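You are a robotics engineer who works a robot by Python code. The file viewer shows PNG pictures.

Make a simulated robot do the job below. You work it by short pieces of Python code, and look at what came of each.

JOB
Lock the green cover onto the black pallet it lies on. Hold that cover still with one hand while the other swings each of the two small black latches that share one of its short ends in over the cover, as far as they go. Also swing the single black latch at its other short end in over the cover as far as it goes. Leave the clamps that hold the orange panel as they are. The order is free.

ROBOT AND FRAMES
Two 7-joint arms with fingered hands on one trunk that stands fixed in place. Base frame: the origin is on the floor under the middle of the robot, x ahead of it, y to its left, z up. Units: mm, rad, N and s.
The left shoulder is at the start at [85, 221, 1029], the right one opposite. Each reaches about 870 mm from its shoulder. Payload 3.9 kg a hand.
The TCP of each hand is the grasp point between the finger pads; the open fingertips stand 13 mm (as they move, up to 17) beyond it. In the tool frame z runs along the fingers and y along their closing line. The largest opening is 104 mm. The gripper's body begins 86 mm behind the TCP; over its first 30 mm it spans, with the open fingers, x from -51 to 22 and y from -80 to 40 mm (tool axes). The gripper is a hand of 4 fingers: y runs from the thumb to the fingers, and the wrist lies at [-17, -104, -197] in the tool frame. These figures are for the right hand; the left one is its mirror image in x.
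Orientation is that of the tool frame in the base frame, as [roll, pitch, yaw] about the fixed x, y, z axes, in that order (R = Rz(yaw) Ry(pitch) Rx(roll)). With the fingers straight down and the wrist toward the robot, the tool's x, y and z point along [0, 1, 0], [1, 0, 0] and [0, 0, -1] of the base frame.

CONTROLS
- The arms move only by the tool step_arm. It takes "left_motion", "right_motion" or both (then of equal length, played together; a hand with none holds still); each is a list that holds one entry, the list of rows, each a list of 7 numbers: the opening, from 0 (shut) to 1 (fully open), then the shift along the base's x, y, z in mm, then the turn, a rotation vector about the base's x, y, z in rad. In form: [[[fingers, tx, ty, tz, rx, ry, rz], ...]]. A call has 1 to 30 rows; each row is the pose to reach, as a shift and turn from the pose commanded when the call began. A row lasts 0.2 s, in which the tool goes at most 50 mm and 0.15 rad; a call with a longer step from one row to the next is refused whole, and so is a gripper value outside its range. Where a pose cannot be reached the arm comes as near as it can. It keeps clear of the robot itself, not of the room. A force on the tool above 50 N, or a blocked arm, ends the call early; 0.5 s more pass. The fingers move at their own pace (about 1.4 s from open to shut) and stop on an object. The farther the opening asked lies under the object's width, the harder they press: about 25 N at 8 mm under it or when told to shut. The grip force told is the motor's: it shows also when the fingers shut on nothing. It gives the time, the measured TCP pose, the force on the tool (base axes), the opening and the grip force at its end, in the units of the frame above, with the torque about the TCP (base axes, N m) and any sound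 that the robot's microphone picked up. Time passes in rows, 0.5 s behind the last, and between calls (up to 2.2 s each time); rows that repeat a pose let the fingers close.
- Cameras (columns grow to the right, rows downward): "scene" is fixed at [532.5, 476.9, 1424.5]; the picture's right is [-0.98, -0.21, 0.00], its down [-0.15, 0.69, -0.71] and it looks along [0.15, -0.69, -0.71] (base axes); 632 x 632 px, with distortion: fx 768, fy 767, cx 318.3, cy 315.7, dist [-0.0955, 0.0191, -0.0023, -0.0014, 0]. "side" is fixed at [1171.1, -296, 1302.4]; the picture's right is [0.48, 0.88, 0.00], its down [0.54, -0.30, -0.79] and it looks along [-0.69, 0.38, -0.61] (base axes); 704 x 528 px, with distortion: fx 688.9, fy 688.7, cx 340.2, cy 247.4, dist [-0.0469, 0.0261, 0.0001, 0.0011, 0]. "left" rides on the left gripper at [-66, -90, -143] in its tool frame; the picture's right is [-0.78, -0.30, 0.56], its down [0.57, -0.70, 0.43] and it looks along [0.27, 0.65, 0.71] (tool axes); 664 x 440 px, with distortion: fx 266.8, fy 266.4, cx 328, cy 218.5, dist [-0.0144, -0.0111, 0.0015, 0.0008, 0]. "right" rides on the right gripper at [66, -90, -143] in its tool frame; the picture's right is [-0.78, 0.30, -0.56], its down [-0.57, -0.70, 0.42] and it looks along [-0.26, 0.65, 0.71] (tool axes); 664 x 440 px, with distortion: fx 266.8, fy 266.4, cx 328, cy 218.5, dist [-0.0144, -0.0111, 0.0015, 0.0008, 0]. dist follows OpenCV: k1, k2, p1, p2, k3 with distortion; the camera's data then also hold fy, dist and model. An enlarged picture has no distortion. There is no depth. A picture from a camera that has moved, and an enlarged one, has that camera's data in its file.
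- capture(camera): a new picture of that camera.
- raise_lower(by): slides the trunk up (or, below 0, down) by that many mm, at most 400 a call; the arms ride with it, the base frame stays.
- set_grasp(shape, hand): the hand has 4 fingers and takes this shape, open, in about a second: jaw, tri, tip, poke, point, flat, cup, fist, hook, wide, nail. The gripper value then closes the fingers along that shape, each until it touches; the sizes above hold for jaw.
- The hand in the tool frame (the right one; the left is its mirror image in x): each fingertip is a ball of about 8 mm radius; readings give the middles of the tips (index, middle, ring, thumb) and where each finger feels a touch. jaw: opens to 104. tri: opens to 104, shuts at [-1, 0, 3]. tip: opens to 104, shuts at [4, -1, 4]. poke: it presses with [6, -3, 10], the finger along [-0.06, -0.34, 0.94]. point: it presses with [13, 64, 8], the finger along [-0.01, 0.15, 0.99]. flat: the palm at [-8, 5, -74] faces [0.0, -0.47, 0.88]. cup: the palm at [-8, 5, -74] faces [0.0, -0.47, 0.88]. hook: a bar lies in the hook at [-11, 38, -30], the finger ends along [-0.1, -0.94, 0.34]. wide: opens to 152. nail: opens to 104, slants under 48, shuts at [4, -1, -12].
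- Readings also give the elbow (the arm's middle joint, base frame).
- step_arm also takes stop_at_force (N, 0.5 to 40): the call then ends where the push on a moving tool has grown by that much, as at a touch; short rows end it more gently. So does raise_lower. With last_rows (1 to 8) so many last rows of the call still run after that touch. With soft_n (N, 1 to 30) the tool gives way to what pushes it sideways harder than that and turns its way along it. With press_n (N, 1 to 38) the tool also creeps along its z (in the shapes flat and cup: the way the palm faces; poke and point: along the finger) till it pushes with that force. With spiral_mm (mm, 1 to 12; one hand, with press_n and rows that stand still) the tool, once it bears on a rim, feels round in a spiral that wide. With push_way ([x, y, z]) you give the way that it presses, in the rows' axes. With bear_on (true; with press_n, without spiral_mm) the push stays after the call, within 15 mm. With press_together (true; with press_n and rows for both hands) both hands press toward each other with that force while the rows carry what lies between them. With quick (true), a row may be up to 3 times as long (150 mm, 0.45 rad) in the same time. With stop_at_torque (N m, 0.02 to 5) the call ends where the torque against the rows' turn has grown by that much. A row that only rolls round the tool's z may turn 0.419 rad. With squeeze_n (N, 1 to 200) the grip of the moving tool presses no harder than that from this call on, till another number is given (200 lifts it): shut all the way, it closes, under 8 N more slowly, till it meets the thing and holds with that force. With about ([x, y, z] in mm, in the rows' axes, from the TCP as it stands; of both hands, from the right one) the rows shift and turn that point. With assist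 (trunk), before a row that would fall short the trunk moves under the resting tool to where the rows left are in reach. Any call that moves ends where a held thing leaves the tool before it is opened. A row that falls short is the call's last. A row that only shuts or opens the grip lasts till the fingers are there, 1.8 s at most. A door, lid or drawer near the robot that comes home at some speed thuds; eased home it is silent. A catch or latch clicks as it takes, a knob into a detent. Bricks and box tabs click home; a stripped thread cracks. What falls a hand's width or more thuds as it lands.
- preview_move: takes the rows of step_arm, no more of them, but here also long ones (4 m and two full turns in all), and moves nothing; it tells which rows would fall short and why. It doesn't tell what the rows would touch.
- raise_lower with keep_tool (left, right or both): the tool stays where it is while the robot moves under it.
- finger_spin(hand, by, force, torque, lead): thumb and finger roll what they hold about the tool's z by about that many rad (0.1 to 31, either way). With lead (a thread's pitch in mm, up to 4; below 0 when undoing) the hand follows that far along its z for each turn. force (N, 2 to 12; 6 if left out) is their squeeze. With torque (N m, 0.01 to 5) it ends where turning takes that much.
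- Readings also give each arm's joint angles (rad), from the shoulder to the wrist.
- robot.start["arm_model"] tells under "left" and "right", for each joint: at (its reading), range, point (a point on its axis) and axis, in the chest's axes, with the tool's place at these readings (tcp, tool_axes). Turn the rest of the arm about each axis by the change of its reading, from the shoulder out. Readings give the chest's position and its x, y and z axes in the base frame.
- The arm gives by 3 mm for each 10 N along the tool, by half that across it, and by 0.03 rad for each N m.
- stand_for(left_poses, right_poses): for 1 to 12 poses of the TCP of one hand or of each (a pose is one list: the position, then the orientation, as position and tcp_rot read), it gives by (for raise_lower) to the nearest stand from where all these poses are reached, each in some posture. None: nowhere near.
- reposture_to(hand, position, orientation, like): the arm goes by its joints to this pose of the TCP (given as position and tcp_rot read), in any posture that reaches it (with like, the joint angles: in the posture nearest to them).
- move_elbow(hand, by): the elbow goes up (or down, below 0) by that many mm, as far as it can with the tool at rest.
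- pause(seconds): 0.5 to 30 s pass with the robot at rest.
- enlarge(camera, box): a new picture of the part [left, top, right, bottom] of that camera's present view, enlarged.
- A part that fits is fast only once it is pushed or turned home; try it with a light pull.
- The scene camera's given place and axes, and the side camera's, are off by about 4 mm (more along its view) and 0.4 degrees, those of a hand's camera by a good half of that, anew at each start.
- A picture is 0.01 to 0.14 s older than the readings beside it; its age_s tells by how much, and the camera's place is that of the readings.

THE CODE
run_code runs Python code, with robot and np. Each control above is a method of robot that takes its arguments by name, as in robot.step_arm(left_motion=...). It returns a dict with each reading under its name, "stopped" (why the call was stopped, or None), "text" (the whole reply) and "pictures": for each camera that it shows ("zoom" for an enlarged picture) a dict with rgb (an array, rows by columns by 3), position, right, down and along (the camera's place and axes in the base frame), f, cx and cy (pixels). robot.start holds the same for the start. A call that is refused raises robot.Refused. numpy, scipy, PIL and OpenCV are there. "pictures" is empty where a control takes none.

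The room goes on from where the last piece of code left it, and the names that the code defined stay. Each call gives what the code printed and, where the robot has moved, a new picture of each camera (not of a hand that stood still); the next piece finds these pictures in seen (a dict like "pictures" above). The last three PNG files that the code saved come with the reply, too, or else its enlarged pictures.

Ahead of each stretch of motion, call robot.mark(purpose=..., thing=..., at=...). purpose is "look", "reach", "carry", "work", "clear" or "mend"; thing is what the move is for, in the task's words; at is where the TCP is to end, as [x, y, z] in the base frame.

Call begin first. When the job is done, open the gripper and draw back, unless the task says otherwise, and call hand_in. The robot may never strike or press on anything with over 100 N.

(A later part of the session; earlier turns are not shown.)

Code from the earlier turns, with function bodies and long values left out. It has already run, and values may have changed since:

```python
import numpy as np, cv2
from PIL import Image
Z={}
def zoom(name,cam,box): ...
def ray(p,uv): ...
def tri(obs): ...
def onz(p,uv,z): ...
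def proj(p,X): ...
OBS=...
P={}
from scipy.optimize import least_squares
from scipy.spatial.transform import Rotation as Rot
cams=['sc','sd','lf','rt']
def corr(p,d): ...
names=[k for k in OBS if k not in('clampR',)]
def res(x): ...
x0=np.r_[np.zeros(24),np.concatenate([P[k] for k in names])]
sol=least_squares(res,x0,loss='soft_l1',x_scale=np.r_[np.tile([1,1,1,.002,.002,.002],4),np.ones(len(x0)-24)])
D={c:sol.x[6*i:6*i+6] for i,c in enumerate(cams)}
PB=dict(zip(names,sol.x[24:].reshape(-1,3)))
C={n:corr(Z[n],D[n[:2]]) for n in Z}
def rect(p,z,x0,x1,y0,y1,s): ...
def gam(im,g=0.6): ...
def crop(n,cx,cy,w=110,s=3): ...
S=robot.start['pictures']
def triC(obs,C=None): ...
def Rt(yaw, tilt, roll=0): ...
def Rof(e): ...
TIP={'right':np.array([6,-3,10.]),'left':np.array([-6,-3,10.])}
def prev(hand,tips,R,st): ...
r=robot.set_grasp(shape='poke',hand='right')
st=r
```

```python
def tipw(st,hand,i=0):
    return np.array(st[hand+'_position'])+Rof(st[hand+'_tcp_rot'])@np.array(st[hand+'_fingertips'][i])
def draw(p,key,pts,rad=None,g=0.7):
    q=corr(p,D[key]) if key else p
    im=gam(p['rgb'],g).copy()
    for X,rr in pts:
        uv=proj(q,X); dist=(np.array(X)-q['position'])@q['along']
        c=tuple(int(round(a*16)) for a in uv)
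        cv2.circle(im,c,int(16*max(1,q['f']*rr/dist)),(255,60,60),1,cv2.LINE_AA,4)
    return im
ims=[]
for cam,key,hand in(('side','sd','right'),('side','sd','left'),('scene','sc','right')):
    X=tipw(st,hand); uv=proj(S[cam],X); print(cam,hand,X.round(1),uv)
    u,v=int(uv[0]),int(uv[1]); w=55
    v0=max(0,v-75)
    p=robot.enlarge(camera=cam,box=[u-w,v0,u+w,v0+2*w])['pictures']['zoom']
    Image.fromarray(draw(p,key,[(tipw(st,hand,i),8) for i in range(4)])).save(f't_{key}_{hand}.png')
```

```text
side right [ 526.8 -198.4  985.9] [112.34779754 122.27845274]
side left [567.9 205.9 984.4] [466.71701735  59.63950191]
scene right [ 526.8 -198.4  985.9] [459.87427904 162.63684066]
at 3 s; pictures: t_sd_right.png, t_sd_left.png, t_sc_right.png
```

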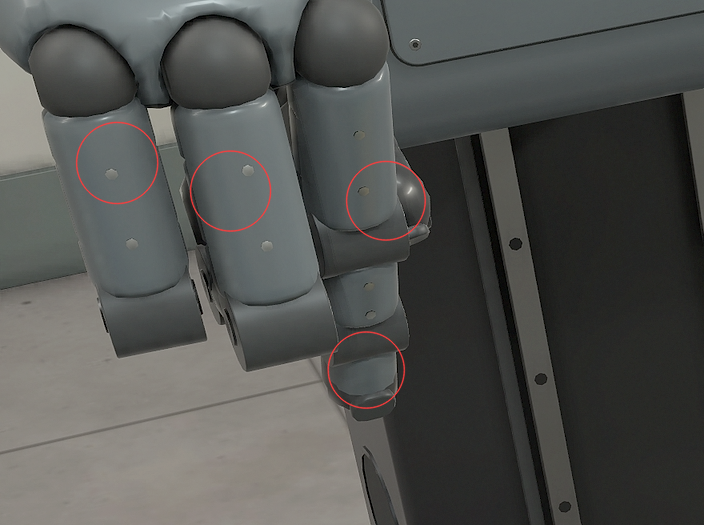

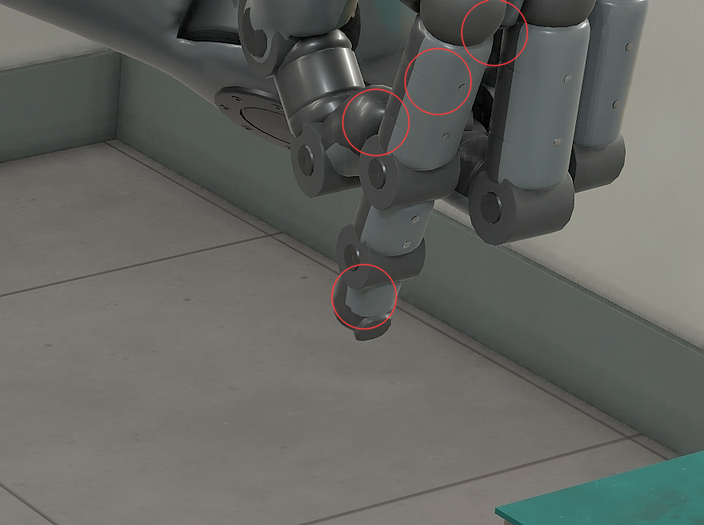

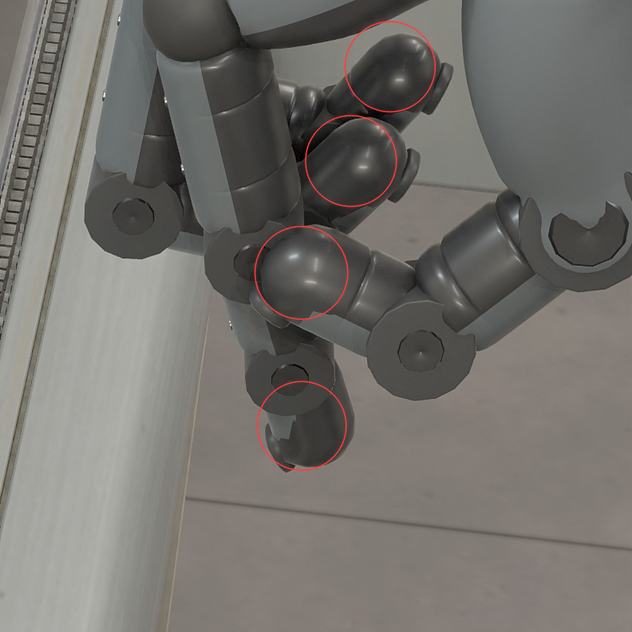

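```python
BALL={'right':np.array([7.1,-1.0,3.4]),'left':np.array([-7.1,-0.6,3.2])}
RR=Rt(0,25); RL=Rt(-35,25)
CMD={h:(np.array(st[h+'_position'],float),Rof(st[h+'_tcp_rot'])) for h in('left','right')}
def rows_for(hand,balls,Rs):
    p0,R0=CMD[hand]
    if not isinstance(Rs,list): Rs=[Rs]*len(balls)
    return [[1.0,*map(float,np.array(b)-R@BALL[hand]-p0),*map(float,Rot.from_matrix(R@R0.T).as_rotvec())] for b,R in zip(balls,Rs)]
def ballcmd(hand): return CMD[hand][0]+CMD[hand][1]@BALL[hand]
def bez(ctrl,n,ease=True):
    ctrl=np.array(ctrl,float); t=np.linspace(0,1,400)[:,None]; from math import comb
    m=len(ctrl)-1; Pp=sum(comb(m,i)*t**i*(1-t)**(m-i)*ctrl[i] for i in range(m+1))
    s=np.r_[0,np.cumsum(np.linalg.norm(np.diff(Pp,axis=0),axis=1))]; s/=s[-1]
    u=np.arange(1,n+1)/n; u=u*u*(3-2*u) if ease else u
    return [np.array([np.interp(a,s,Pp[:,k]) for k in range(3)]) for a in u],u
def slerp(R0,R1,u):
    w=Rot.from_matrix(R1@R0.T).as_rotvec(); return [Rot.from_rotvec(w*a).as_matrix()@R0 for a in u]
def arcpt(piv,ang,a,b,sgn,z):
    # ball centre when the lever points along ang (deg); sgn=+1 pushes counter-clockwise
    t=np.radians(ang); e=np.array([np.cos(t),np.sin(t)]); n=sgn*np.array([-e[1],e[0]])
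    return np.r_[np.array(piv[:2])+a*e-b*n,z]
A0=np.degrees(np.arctan2(*(PB['A_tab']-PB['A_piv'])[[1,0]])); print(A0)
Astart=arcpt(PB['A_piv'],A0,17,13,-1,781.5); print(Astart)
n=15
eR=Astart+[0,0,14]; eL=np.array([770,0,792.])
bR,u=bez([ballcmd('right'),eR+[-40,-8,80],eR],n); bL,u=bez([ballcmd('left'),eL+[-25,25,80],eL],n)
rowsR=rows_for('right',bR,slerp(CMD['right'][1],RR,u)); rowsL=rows_for('left',bL,slerp(CMD['left'][1],RL,u))
print(max(np.linalg.norm(np.diff(np.array(rowsR)[:,1:4],axis=0),axis=1)),max(np.linalg.norm(np.diff(np.array(rowsL)[:,1:4],axis=0),axis=1)))
print(robot.preview_move(left_motion=[rowsL],right_motion=[rowsR])['text'])
exR=[Astart,arcpt(PB['A_piv'],-150,17,9,-1,781.5),arcpt(PB['A_piv'],-200,17,9,-1,781.5),[725,-145,795],[725,-145,781],[728,-115,781]]
exL=[[770,0,780]]*6
print(robot.preview_move(left_motion=[rowsL+rows_for('left',exL,RL)],right_motion=[rowsR+rows_for('right',exR,RR)])['text'])
print(robot.preview_move(left_motion=[rowsL+rows_for('left',[[770,0,795],[712,135,795],[712,135,781],[730,95,781],[750,90,781]],RL)])['text'])
```

```text
-99.68610510875274
[ 847.05161736 -133.76707775  781.5       ]
38.133281389241134 35.371393783962134
every row is in reach
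left fingertips at the last pose, as now bent (base frame): [[770.0, -1.0, 793.0], [760.0, 28.0, 835.0], [766.0, 47.0, 841.0], [753.0, 12.0, 830.0]]
right fingertips at the last pose, as now bent (base frame): [[846.0, -134.0, 797.0], [826.0, -152.0, 835.0], [819.0, -171.0, 840.0], [833.0, -123.0, 831.0]]
every row is in reach
left fingertips at the last pose, as now bent (base frame): [[770.0, -1.0, 781.0], [760.0, 28.0, 823.0], [766.0, 47.0, 829.0], [753.0, 12.0, 818.0]]
right fingertips at the last pose, as now bent (base frame): [[727.0, -115.0, 782.0], [707.0, -133.0, 820.0], [700.0, -152.0, 826.0], [714.0, -104.0, 817.0]]
every row is in reach
left fingertips at the last pose, as now bent (base frame): [[750.0, 89.0, 782.0], [740.0, 118.0, 824.0], [746.0, 137.0, 830.0], [733.0, 102.0, 819.0]]
at 3 s; pictures: scene, side
```

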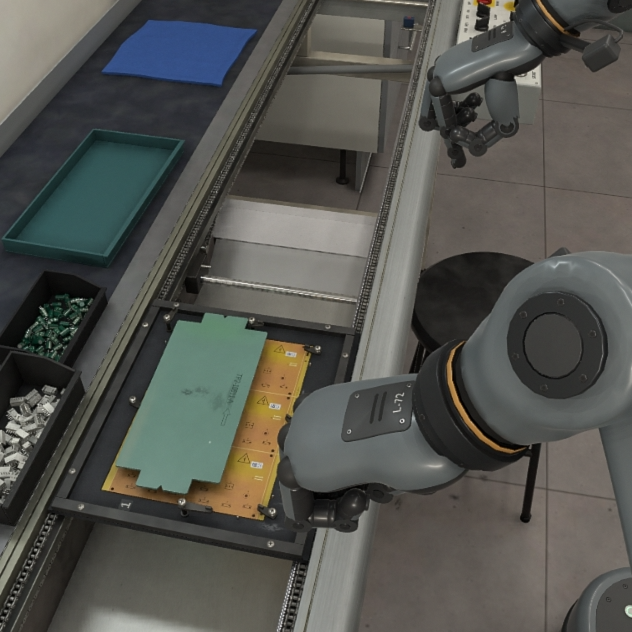

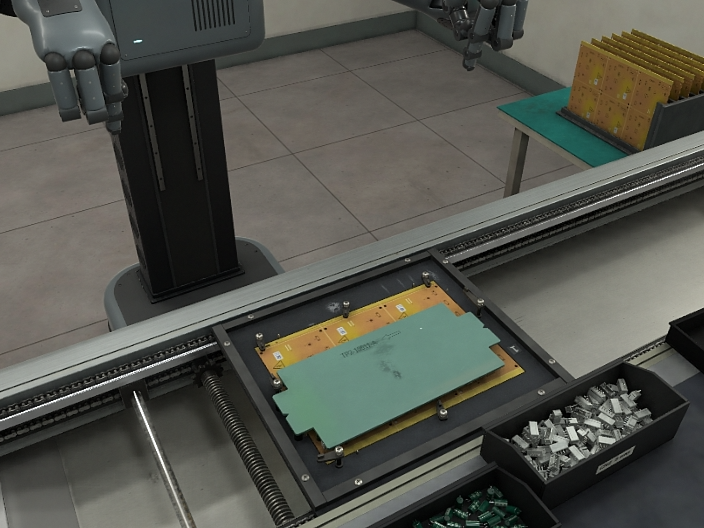

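```python
def show(r,hands=('left','right')):
    print('t',r['time_s'],'stopped',r['stopped'])
    for h in hands:
        print(h,'ball',tipw(r,h).round(1),'cmd',ballcmd(h).round(1),'tip',r[h+'_fingertips'][0],'F',r[h+'_wrist_force'],'T',r[h+'_ft_torque'])
    for l in r['text'].split('\n'):
        if any(w in l.lower() for w in('touch','sound','click','mean','stop','short','press','push')): print('  ',l)
def go(**kw):
    global st
    mv={h:kw.pop(h) for h in('left','right') if h in kw}
    r=robot.step_arm(**{h+'_motion':[rows] for h,rows in mv.items()},**kw)
    for h,rows in mv.items():
        p0,R0=CMD[h]; l=np.array(rows[-1])
        CMD[h]=(p0+l[1:4],Rot.from_rotvec(l[4:]).as_matrix()@R0)
    st=r; return r
eL=np.array([770,0,788.])
bL,u=bez([ballcmd('left'),eL+[-25,25,80],eL],n); rowsL=rows_for('left',bL,slerp(CMD['left'][1],RL,u))
robot.mark(purpose='reach',thing='green cover (left hand) and far small latch (right hand)',at=list(map(float,eL-RL@BALL['left'])))
r=go(left=rowsL,right=rowsR); show(r); print(r['text'])
```

```text
t 6.7 stopped None
left ball [771.7  -1.  787.6] cmd [770.  -0. 788.] tip [-7.1, -0.4, 3.0] F [-0.1, 0.2, -0.4] T [-0.01, 0.03, 0.02]
right ball [ 844.1 -134.6  796.6] cmd [ 847.1 -133.8  795.5] tip [7.1, -1.1, 3.5] F [-0.3, -0.3, 0.1] T [-0.02, -0.02, 0.0]
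time_s: 6.7
left_position: [775.0, 5.3, 790.5]
left_tcp_rot: [2.704, 0.002, 0.96]
left_wrist_force: [-0.1, 0.2, -0.4]
left_ft_torque: [-0.01, 0.03, 0.02]
left_grip_width: 0.0
left_grip_force: 0.0
left_shape: poke
left_fingertips: [[-7.1, -0.4, 3.0], [11.1, -4.3, -46.4], [29.5, -7.4, -54.3], [-7.0, -3.8, -39.7]]
left_joint angles: [0.941, 0.457, -0.773, 1.26, 0.752, -0.621, 0.23]
left_elbow: [331.1, 289.7, 890.3]
right_position: [843.6, -141.7, 800.2]
right_tcp_rot: [2.706, -0.004, 1.573]
right_wrist_force: [-0.3, -0.3, 0.1]
right_ft_torque: [-0.02, -0.02, 0.0]
right_grip_width: 0.1
right_grip_force: 0.1
right_shape: poke
right_fingertips: [[7.1, -1.1, 3.5], [-10.6, -3.9, -45.3], [-30.0, -7.0, -53.8], [6.6, -4.7, -39.8]]
right_joint angles: [1.175, 0.602, -0.85, 0.846, -2.536, 0.639, -2.484]
right_elbow: [356.7, -309.2, 966.1]
left joints allow a turn about the tool's z of: [0.873, -1.92]
right joints allow a turn about the tool's z of: [0.873, -0.175]
trunk travel left (down, up): [-475.0, 465.0]
chest position: [-0.2, -1.2, 1020.1]
chest axes: [[1.0, 0.0, -0.0003], [0.0, 1.0, 0.0001], [0.0003, -0.0001, 1.0]]
at 7 s; pictures: scene, right, left, side
```

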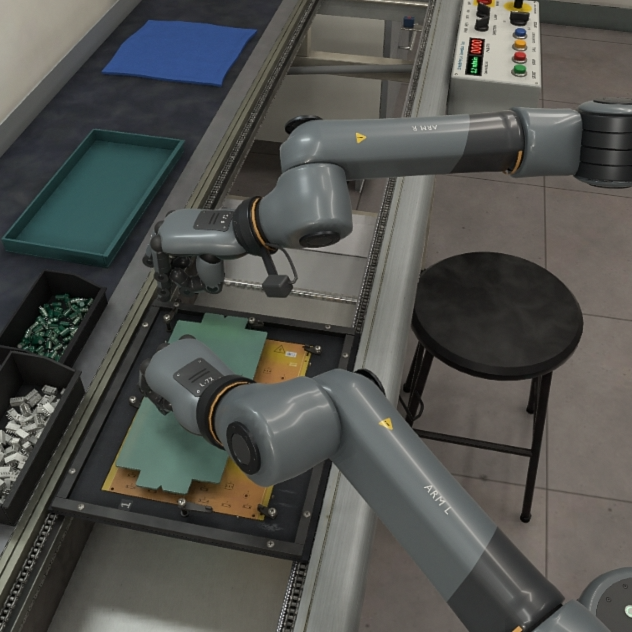

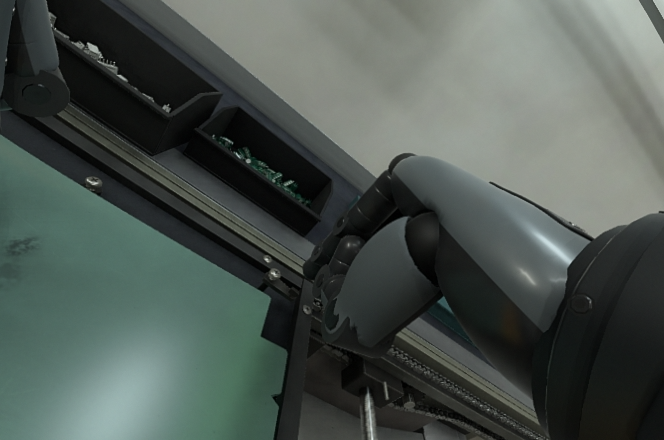

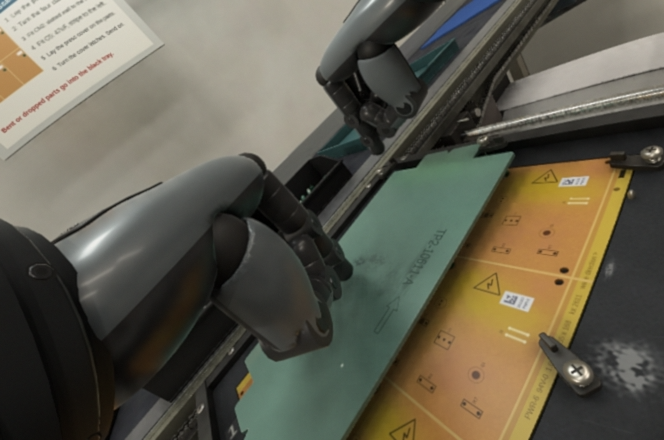

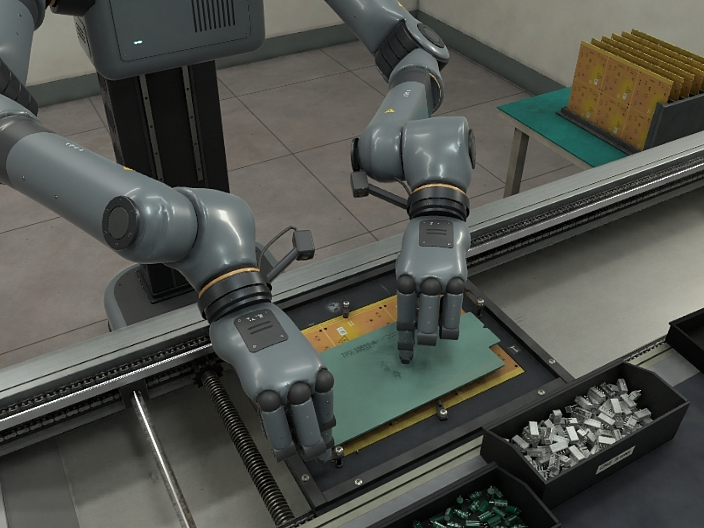

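```python
p=robot.enlarge(camera='left',box=[0,0,200,165])['pictures']['zoom']; Image.fromarray(p['rgb']).save('sheet.png')
def look(cam,X,w=50,extra=(),name=None,save=True,g=0.65):
    key={'scene':'sc','side':'sd','left':'lf','right':'rt'}[cam]
    p0=robot.capture(camera=cam)['pictures'][cam]
    uv=proj(p0,X); H,W=p0['rgb'].shape[:2]; wx=int(w*W/H)
    u=int(np.clip(uv[0],wx,W-wx)); v=int(np.clip(uv[1],w,H-w))
    p=robot.enlarge(camera=cam,box=[u-wx,v-w,u+wx,v+w])['pictures']['zoom']
    name=name or key+'_now'; Z[name]=p
    im=draw(p,key if key in('sc','sd') else None,[(tipw(st,h),8) for h in('left','right')]+list(extra),g=g)
    if save: Image.fromarray(im).save(name+'.png')
    return im
ex=[(PB[k],0.5) for k in('A_piv','B_piv','A_tab','B_tab')]
a=look('scene',PB['A_piv'],52,ex); b=look('side',PB['A_piv'],44,ex,save=False); c=look('right',PB['A_piv'],44,ex,save=False)
Image.fromarray(np.vstack([b[:,:664],c])).save('two.png')
```

```text
at 7 s; pictures: sheet.png, sc_now.png, two.png
```

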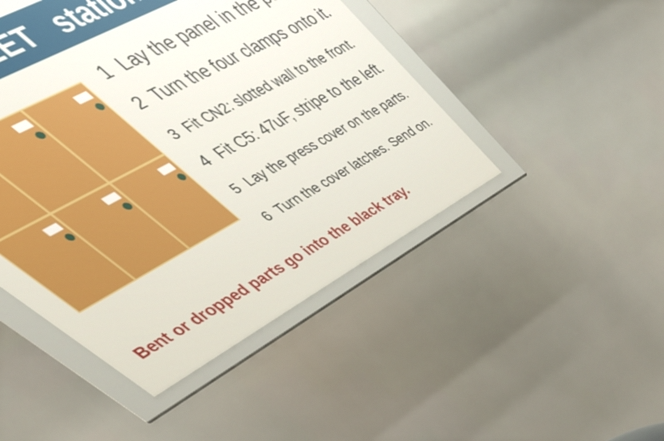

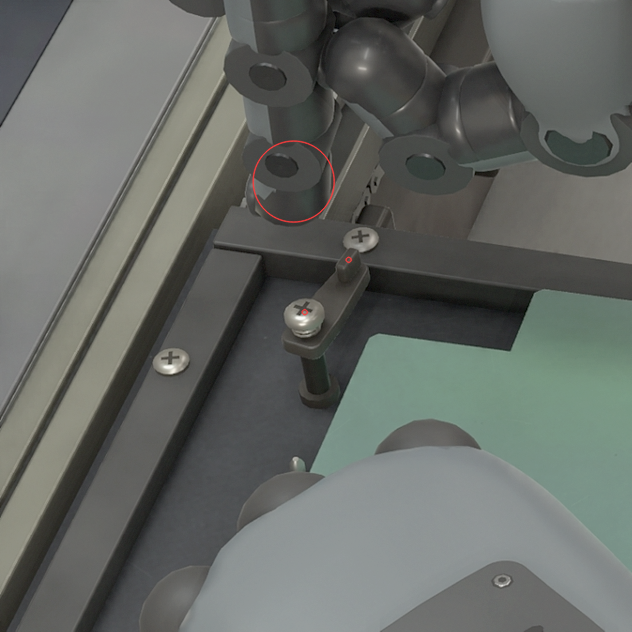

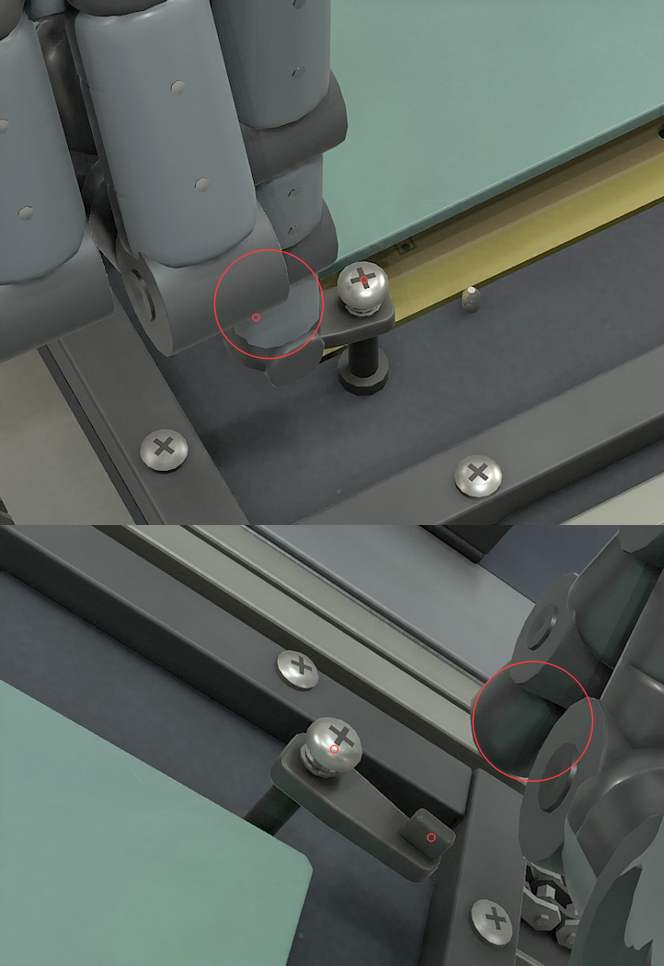

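```python
robot.mark(purpose='work',thing='green cover: hold it still',at=list(map(float,np.array([771,-1,780])-RL@BALL['left'])))
r=go(left=[[1.0,0,0,0,0,0,0]]*8,press_n=8,push_way=[0,0,-1],bear_on=True); show(r); print(r['text'])
```

```text
t 8.8 stopped None
left ball [771.4  -1.7 781.5] cmd [770.  -0. 788.] tip [-7.1, -0.4, 3.0] F [-0.5, 0.1, 7.8] T [-0.1, 0.0, -0.01]
right ball [ 845.3 -134.2  797.7] cmd [ 847.1 -133.8  795.5] tip [7.1, -1.1, 3.5] F [-0.3, -0.6, 0.2] T [0.02, 0.01, 0.03]
   left_mean force: [-0.01, 0.71, 5.14]
   left_still pressing with: 8
   left_touch: [[-10.3, 2.3, 11.7], -, -, -]
   right_mean force: [0.11, 0.21, -0.21]
time_s: 8.8
left_position: [774.7, 4.7, 784.4]
left_tcp_rot: [2.698, 0.003, 0.959]
left_wrist_force: [-0.5, 0.1, 7.8]
left_mean force: [-0.01, 0.71, 5.14]
left_still pressing with: 8
left_ft_torque: [-0.1, 0.0, -0.01]
left_grip_width: 0.0
left_grip_force: 0.0
left_shape: poke
left_fingertips: [[-7.1, -0.4, 3.0], [11.1, -4.3, -46.4], [29.5, -7.4, -54.3], [-7.0, -3.8, -39.7]]
left_touch: [[-10.3, 2.3, 11.7], -, -, -]
left_joint angles: [0.927, 0.45, -0.773, 1.253, 0.744, -0.599, 0.227]
left_elbow: [329.7, 287.7, 886.2]
right_position: [844.8, -141.3, 801.3]
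right_tcp_rot: [2.703, -0.003, 1.574]
right_wrist_force: [-0.3, -0.6, 0.2]
right_mean force: [0.11, 0.21, -0.21]
right_ft_torque: [0.02, 0.01, 0.03]
right_grip_width: 0.1
right_grip_force: 0.0
right_shape: poke
right_fingertips: [[7.1, -1.1, 3.5], [-10.6, -3.9, -45.3], [-30.0, -7.0, -53.8], [6.6, -4.7, -39.8]]
right_joint angles: [1.176, 0.6, -0.85, 0.84, -2.534, 0.637, -2.487]
right_elbow: [357.0, -303.9, 968.4]
left joints allow a turn about the tool's z of: [0.873, -1.92]
trunk travel left (down, up): [-475.0, 465.0]
chest position: [-0.9, -0.4, 1020.4]
chest axes: [[1.0, 0.0001, 0.001], [-0.0001, 1.0, -0.0002], [-0.001, 0.0002, 1.0]]
at 9 s; pictures: scene, left, side
```

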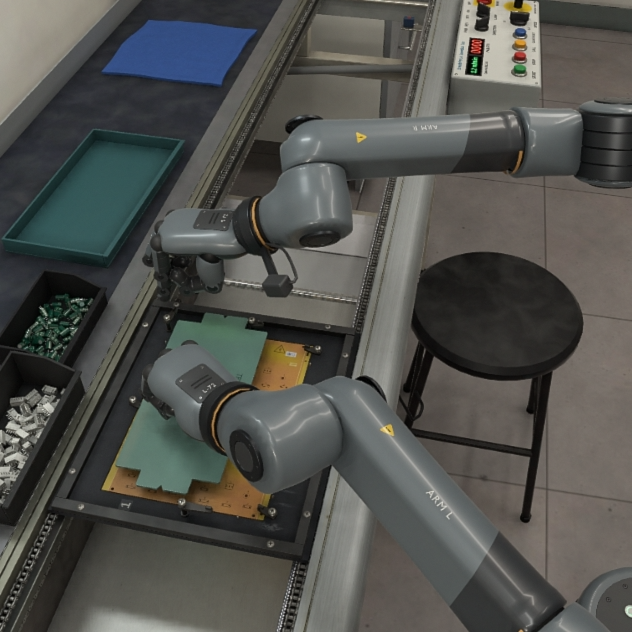

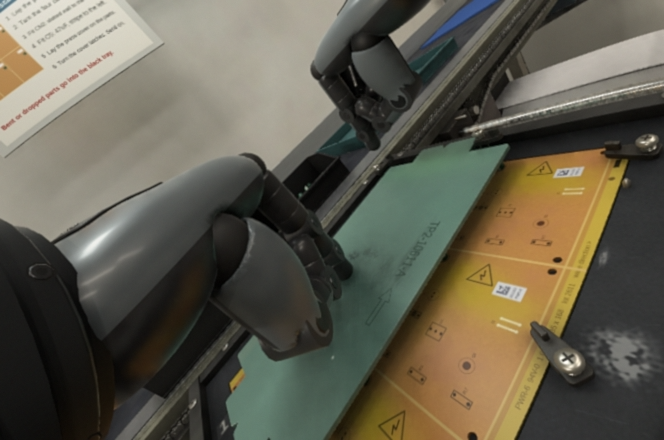

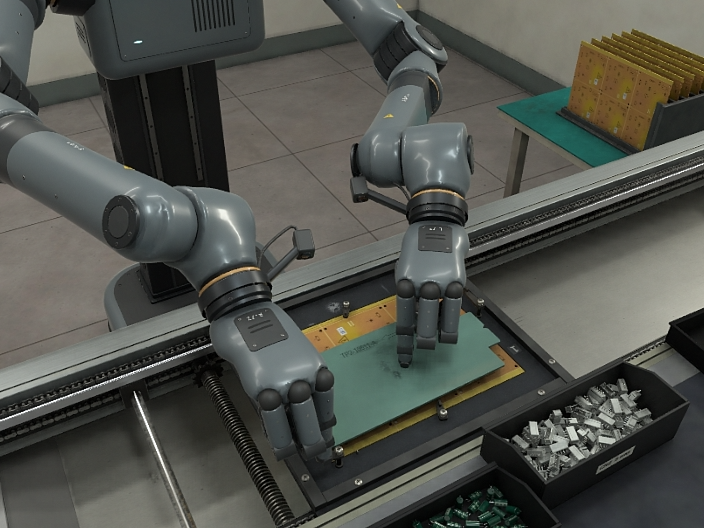

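```python
def sync(hand):
    CMD[hand]=(np.array(st[hand+'_position'],float),CMD[hand][1])
    # keep commanded orientation, but put the ball where it reads
    CMD[hand]=(tipw(st,hand)-CMD[hand][1]@BALL[hand],CMD[hand][1])
def tcp(hand,b): return list(map(float,np.array(b)-CMD[hand][1]@BALL[hand]))
sync('right')
ZS=783.0
Ap=PB['A_piv']+[0.3,0,0]
Astart=arcpt(Ap,A0,17,12.5,-1,ZS)
b,u=bez([ballcmd('right'),Astart+[0,0,8],Astart],5)
robot.mark(purpose='reach',thing='far small black latch',at=tcp('right',Astart))
r=go(right=rows_for('right',b,RR),stop_at_force=5); show(r)
a=look('scene',PB['A_piv'],52,ex,save=False); c=look('right',PB['A_piv'],44,ex,save=False)
Image.fromarray(np.vstack([a[100:500],c[:,:632]])).save('two.png')
```

```text
t 10.2 stopped None
left ball [771.9  -2.1 781.8] cmd [770.  -0. 788.] tip [-7.1, -0.4, 3.0] F [1.5, 0.5, 8.2] T [-0.08, -0.01, 0.0]
right ball [ 846.2 -133.7  781.8] cmd [ 846.9 -133.7  783. ] tip [7.1, -1.1, 3.5] F [0.3, -0.5, -0.1] T [0.01, -0.02, 0.01]
   left_still pressing with: 8
   left_touch: [[-10.4, 1.6, 10.7], -, -, -]
at 10 s; pictures: scene, right, side, two.png
```

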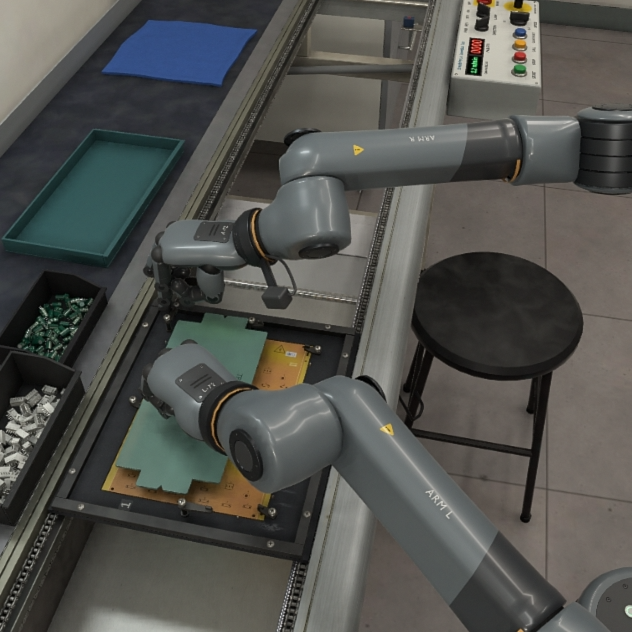

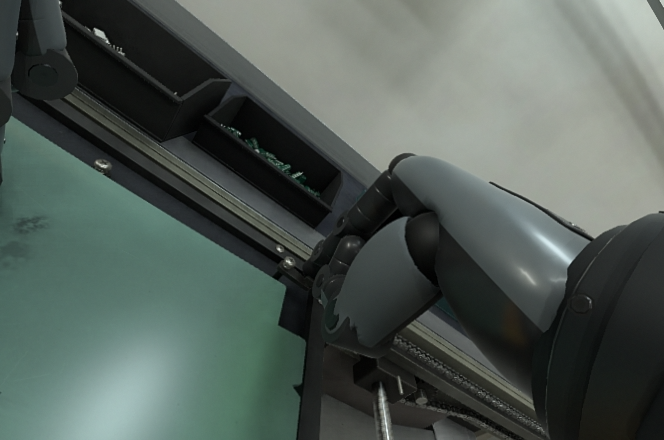

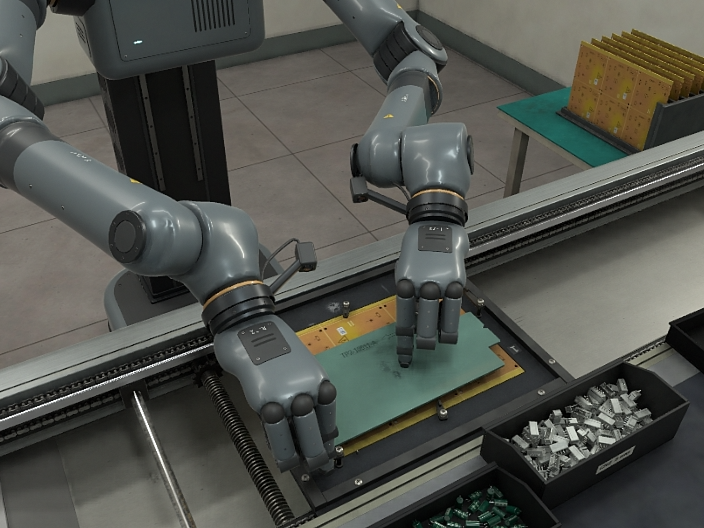

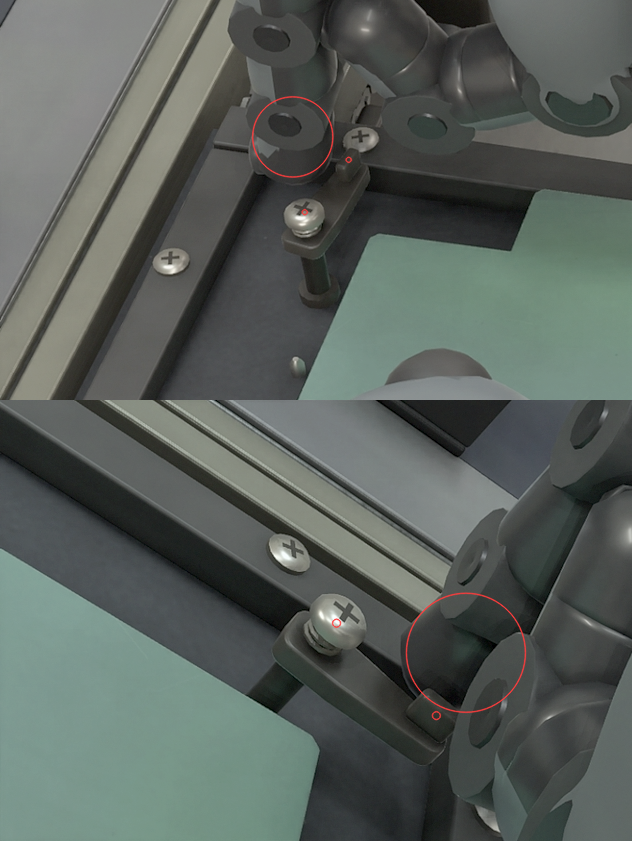

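```python
angs=np.r_[np.linspace(A0,-170,12),np.arange(-174,-212,-4)]
pts=[arcpt(Ap,a,17,10.3 if i==0 else 9,-1,783.6) for i,a in enumerate(angs)]
robot.mark(purpose='work',thing='far small black latch: swing it in over the cover',at=tcp('right',arcpt(Ap,-185,17,9,-1,783.6)))
r=go(right=rows_for('right',pts,RR),stop_at_force=5); show(r)
def polar(piv,X,b,sgn):
    d=np.array(X[:2])-piv[:2]; rr=np.linalg.norm(d); return np.degrees(np.arctan2(d[1],d[0])+sgn*np.arcsin(b/rr)).round(1), np.sqrt(rr*rr-b*b).round(1)
print(polar(Ap,tipw(st,'right'),9.2,-1))
a=look('scene',PB['A_piv'],52,ex,save=False); c=look('right',PB['A_piv'],44,ex,save=False)
Image.fromarray(np.vstack([a[100:500],c[:,:632]])).save('two.png')
```

```text
t 15.2 stopped stopped in row 22 (right hand): the force on the tool changed by as much as was asked; the commanded pose now lies on the row's line, as far along as the tool got
left ball [771.5  -3.5 782. ] cmd [770.  -0. 788.] tip [-7.3, 1.3, 3.0] F [1.6, 0.3, 8.7] T [-0.11, -0.02, 0.01]
right ball [ 817.3 -119.4  781.5] cmd [ 818.2 -114.1  783.6] tip [7.1, -1.1, 3.5] F [-1.2, -2.4, -0.8] T [-0.01, 0.03, -0.01]
   left_still pressing with: 8
   left_touch: [[-10.9, 2.0, 11.9], -, -, -]
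   right_touch: [[11.0, 3.0, 8.4], -, -, -]
   stopped in row 22 (right hand): the force on the tool changed by as much as was asked; the commanded pose now lies on the row's line, as far along as the tool got
(np.float64(-193.7), np.float64(18.5))
at 15 s; pictures: scene, right, side, two.png
```

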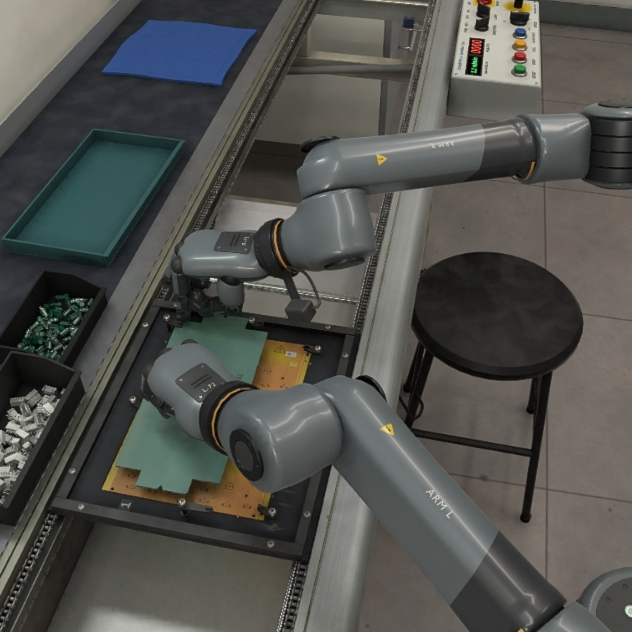

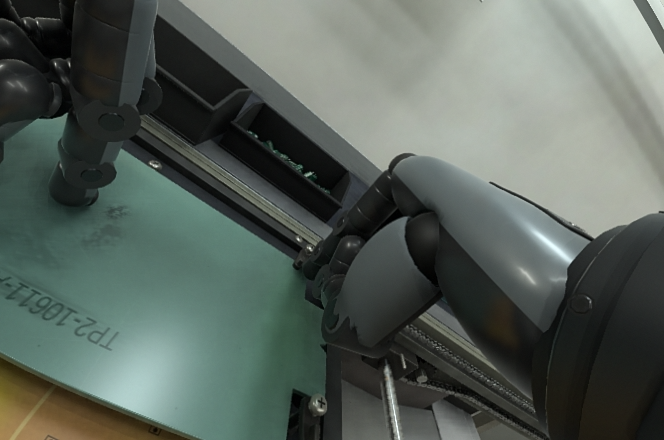

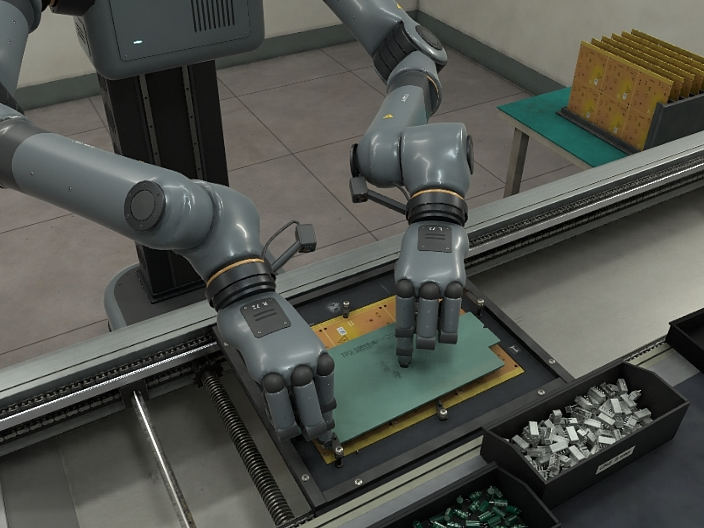

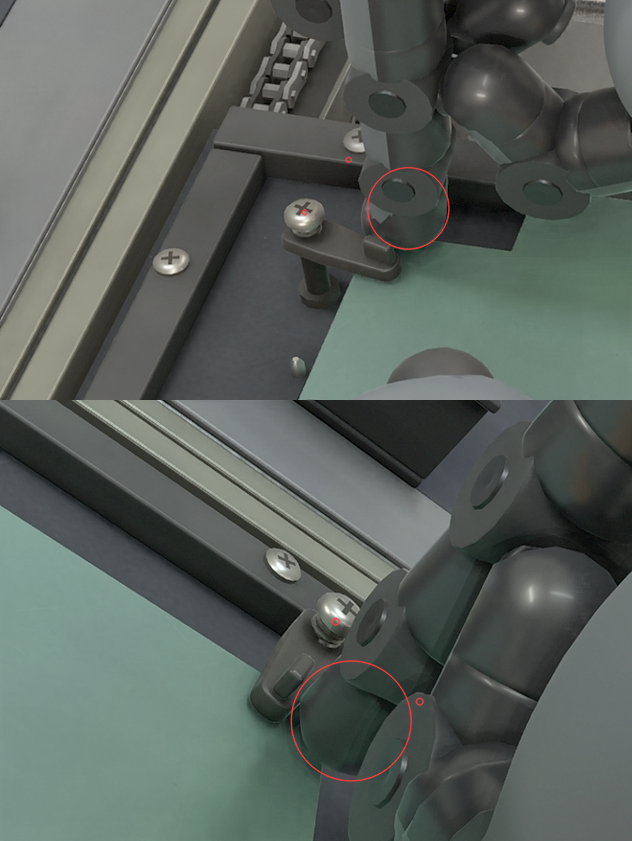

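```python
print(st['text'])
def topview(cam,piv,z,R=35,s=9,w=45):
    key={'scene':'sc','side':'sd','left':'lf','right':'rt'}[cam]
    look(cam,piv,w,save=False); p=Z[key+'_now']
    q=corr(p,D[key]) if key in('sc','sd') else p
    im=gam(rect(q,z,piv[0]-R,piv[0]+R,piv[1]-R,piv[1]+R,s),0.6).copy()
    c=int(R*s)
    for a in range(0,360,10):
        t=np.radians(a); f=lambda rr:(int(c-rr*s*np.sin(t)),int(c-rr*s*np.cos(t)))
        cv2.line(im,f(R-5 if a%30 else R-9),f(R-3),(255,255,0),1,cv2.LINE_AA)
        if a%30==0: cv2.putText(im,str(a),tuple(np.array(f(R-2))+[-12,4]),0,0.4,(255,255,0),1,cv2.LINE_AA)
    cv2.drawMarker(im,(c,c),(255,0,0),cv2.MARKER_CROSS,10)
    return im
Image.fromarray(np.hstack([topview('scene',PB['A_piv'],775.6,w=52),topview('side',PB['A_piv'],775.6)])).save('top.png')
q=corr(Z['sc_now'],D['sc'])
```

```text
time_s: 15.2
left_position: [773.7, 3.9, 784.1]
left_tcp_rot: [2.694, 0.002, 0.961]
left_wrist_force: [1.6, 0.3, 8.7]
left_still pressing with: 8
left_ft_torque: [-0.11, -0.02, 0.01]
left_grip_width: 0.0
left_grip_force: 0.0
left_shape: poke
left_fingertips: [[-7.3, 1.3, 3.0], [11.1, -4.3, -46.4], [29.5, -7.4, -54.3], [-7.0, -3.8, -39.7]]
left_touch: [[-10.9, 2.0, 11.9], -, -, -]
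left_joint angles: [0.927, 0.449, -0.773, 1.253, 0.74, -0.597, 0.229]
left_elbow: [329.7, 287.7, 886.2]
right_position: [816.8, -126.5, 785.1]
right_tcp_rot: [2.706, -0.002, 1.572]
right_wrist_force: [-1.2, -2.4, -0.8]
right_ft_torque: [-0.01, 0.03, -0.01]
right_grip_width: 0.1
right_grip_force: 0.1
right_shape: poke
right_fingertips: [[7.1, -1.1, 3.5], [-10.6, -3.9, -45.3], [-30.0, -7.0, -53.8], [6.6, -4.7, -39.8]]
right_touch: [[11.0, 3.0, 8.4], -, -, -]
right_joint angles: [1.121, 0.646, -0.876, 1.023, -2.639, 0.712, -2.334]
right_elbow: [350.4, -325.5, 953.1]
right joints allow a turn about the tool's z of: [1.222, -0.349]
trunk travel left (down, up): [-473.0, 467.0]
chest position: [-0.9, -0.8, 1020.4]
chest axes: [[1.0, -0.0002, 0.001], [0.0002, 1.0, 0.0004], [-0.001, -0.0004, 1.0]]
stopped in row 22 (right hand): the force on the tool changed by as much as was asked; the commanded pose now lies on the row's line, as far along as the tool got
at 15 s; pictures: top.png
```

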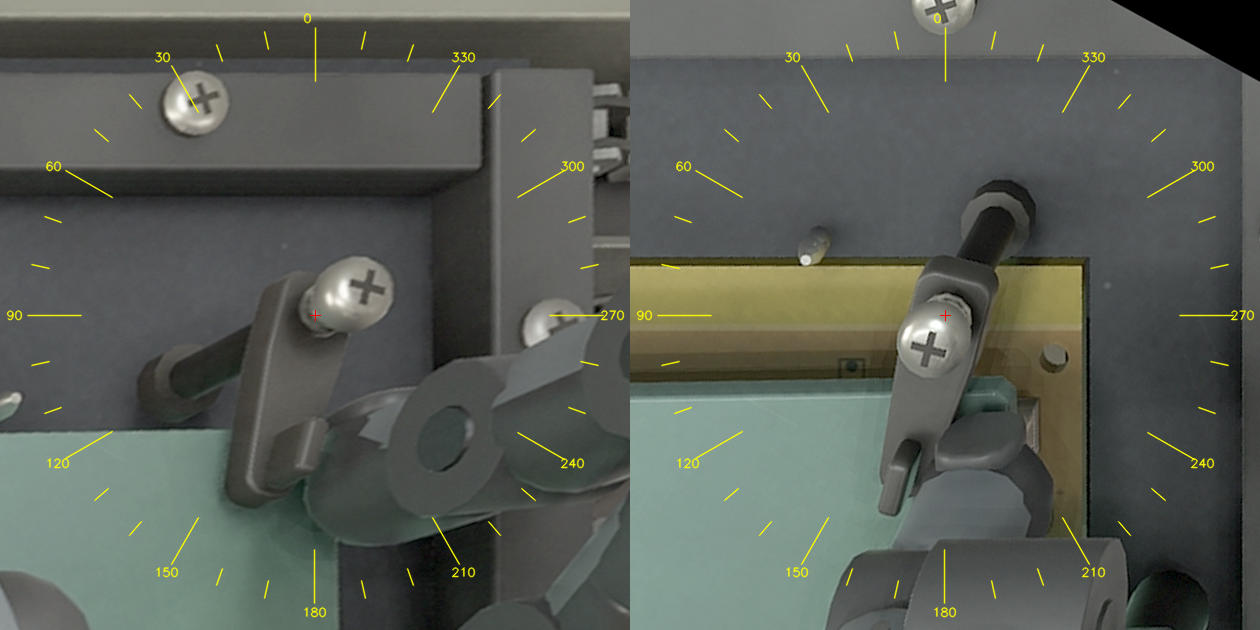

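```python
before=topview('side',PB['A_piv'],775.6)
d=np.array([0.3,0.954,0])
robot.mark(purpose='work',thing='far small black latch: push it home',at=tcp('right',tipw(st,'right')+d*2))
r=go(right=[[1.0,*map(float,d*0.8*k),0,0,0] for k in range(1,8)],stop_at_force=5); show(r)
print(polar(Ap,tipw(st,'right'),9.2,-1))
Image.fromarray(np.hstack([before,topview('side',PB['A_piv'],775.6)])).save('top.png')
```

```text
t 17.1 stopped stopped in row 7 (right hand): the force on the tool changed by as much as was asked; the commanded pose now lies on the row's line, as far along as the tool got
left ball [771.4  -1.2 780.2] cmd [770.  -0. 788.] tip [-7.3, -0.9, 2.9] F [0.3, 0.9, 7.6] T [-0.06, 0.0, 0.04]
right ball [ 820.5 -119.5  783.9] cmd [ 819.9 -108.8  783.6] tip [6.9, 0.8, 3.1] F [-1.5, -3.2, 0.7] T [0.0, 0.06, 0.01]
   left_still pressing with: 8
   left_touch: [[-9.0, -0.9, 9.5], -, -, -]
   right_touch: [[10.8, 4.8, 10.3], -, -, -]
   stopped in row 7 (right hand): the force on the tool changed by as much as was asked; the commanded pose now lies on the row's line, as far along as the tool got
(np.float64(-196.1), np.float64(15.0))
at 17 s; pictures: scene, side, top.png
```

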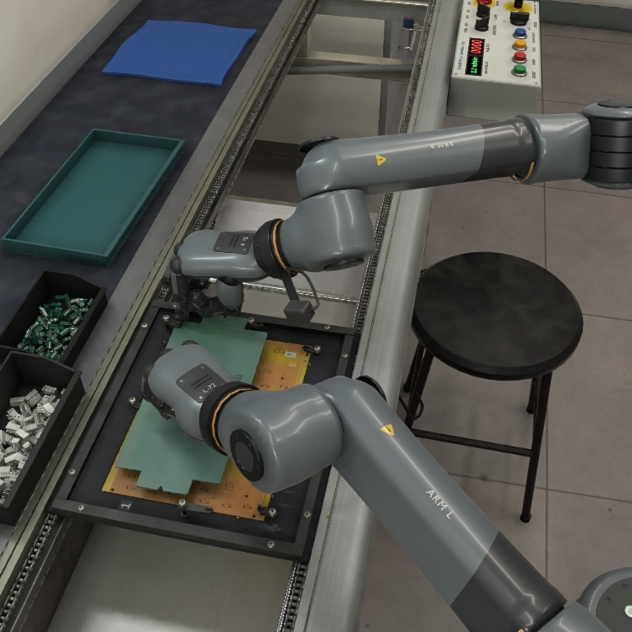

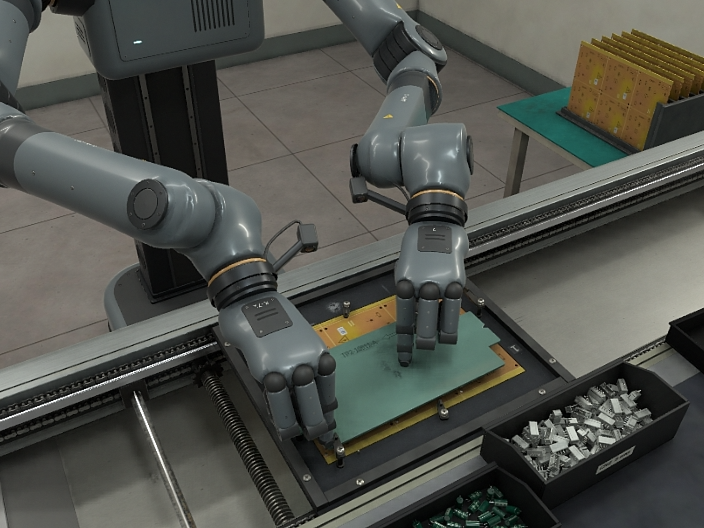

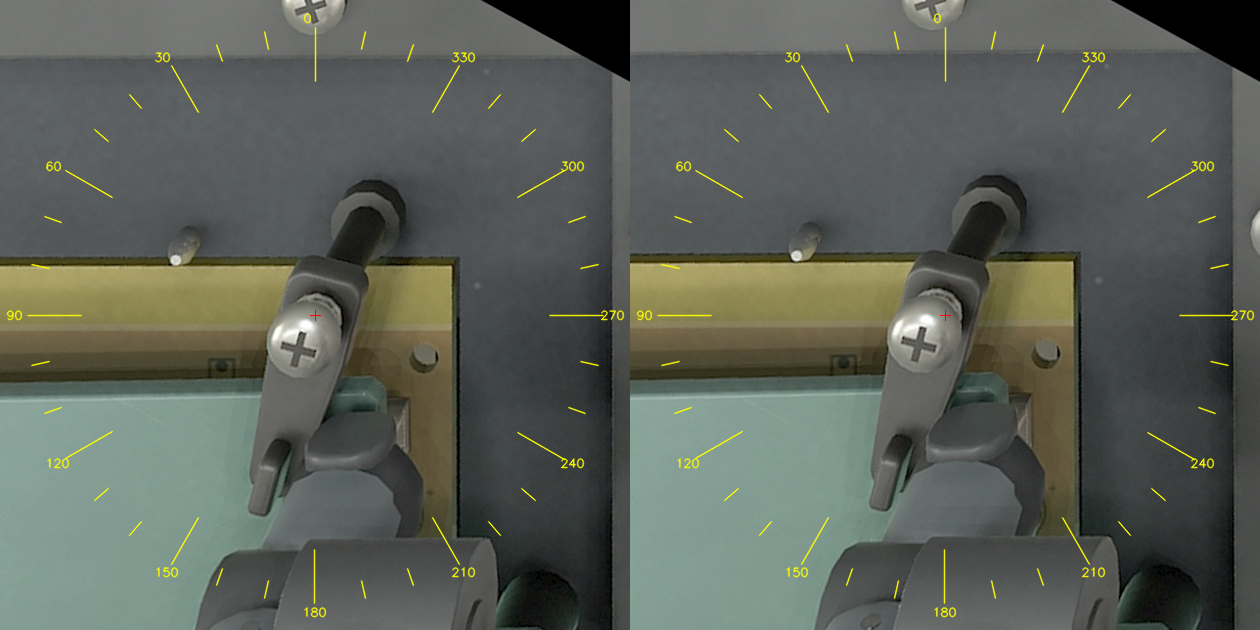

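```python
cur=np.array([819.6,-118.6,783.2])   # commanded ball: mean of the last readings plus the give
CMD['right']=(cur-RR@BALL['right'],RR)
Bp=PB['B_piv']+[0.5,1.0,0]
Bstart=arcpt(Bp,180,11.5,14,-1,783.2)
b0=[cur+[-0.7,-3,1.0]]
b,u=bez([b0[0],b0[0]+[-3,-8,28],Bstart+[0,-4,36],Bstart],11)
print(np.array(b).round(1))
robot.mark(purpose='reach',thing='near small black latch',at=tcp('right',Bstart))
r=go(right=rows_for('right',b0+b,RR)); show(r)
exB=[(Bp,0.5),(PB['B_tab']+[0.5,1,0],0.5)]
a=look('scene',Bp,52,exB,save=False); c=look('right',Bp,44,exB,save=False)
Image.fromarray(np.vstack([a[100:500],c[:,:632]])).save('two.png')
```

```text
[[ 818.4 -122.4  786.7]
 [ 814.8 -124.6  792.8]
 [ 806.4 -127.9  799.3]
 [ 794.1 -131.6  804.2]
 [ 779.5 -135.3  807.1]
 [ 764.  -138.7  807.7]
 [ 749.1 -141.5  805.6]
 [ 736.5 -143.5  800.5]
 [ 728.6 -144.2  792.9]
 [ 726.2 -143.9  785.9]
 [ 726.  -143.6  783.2]]
t 20.8 stopped None
left ball [771.1  -1.4 779.8] cmd [770.  -0. 788.] tip [-7.0, 1.1, 3.6] F [-2.4, 1.9, 7.3] T [-0.06, 0.0, 0.0]
right ball [ 727.2 -144.9  782.8] cmd [ 726.  -143.6  783.2] tip [6.9, 0.8, 3.1] F [1.0, -0.3, 0.5] T [0.0, 0.0, 0.02]
   left_still pressing with: 8
   left_touch: [[-9.2, 1.2, 9.8], -, -, -]
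at 21 s; pictures: scene, right, side, two.png
```

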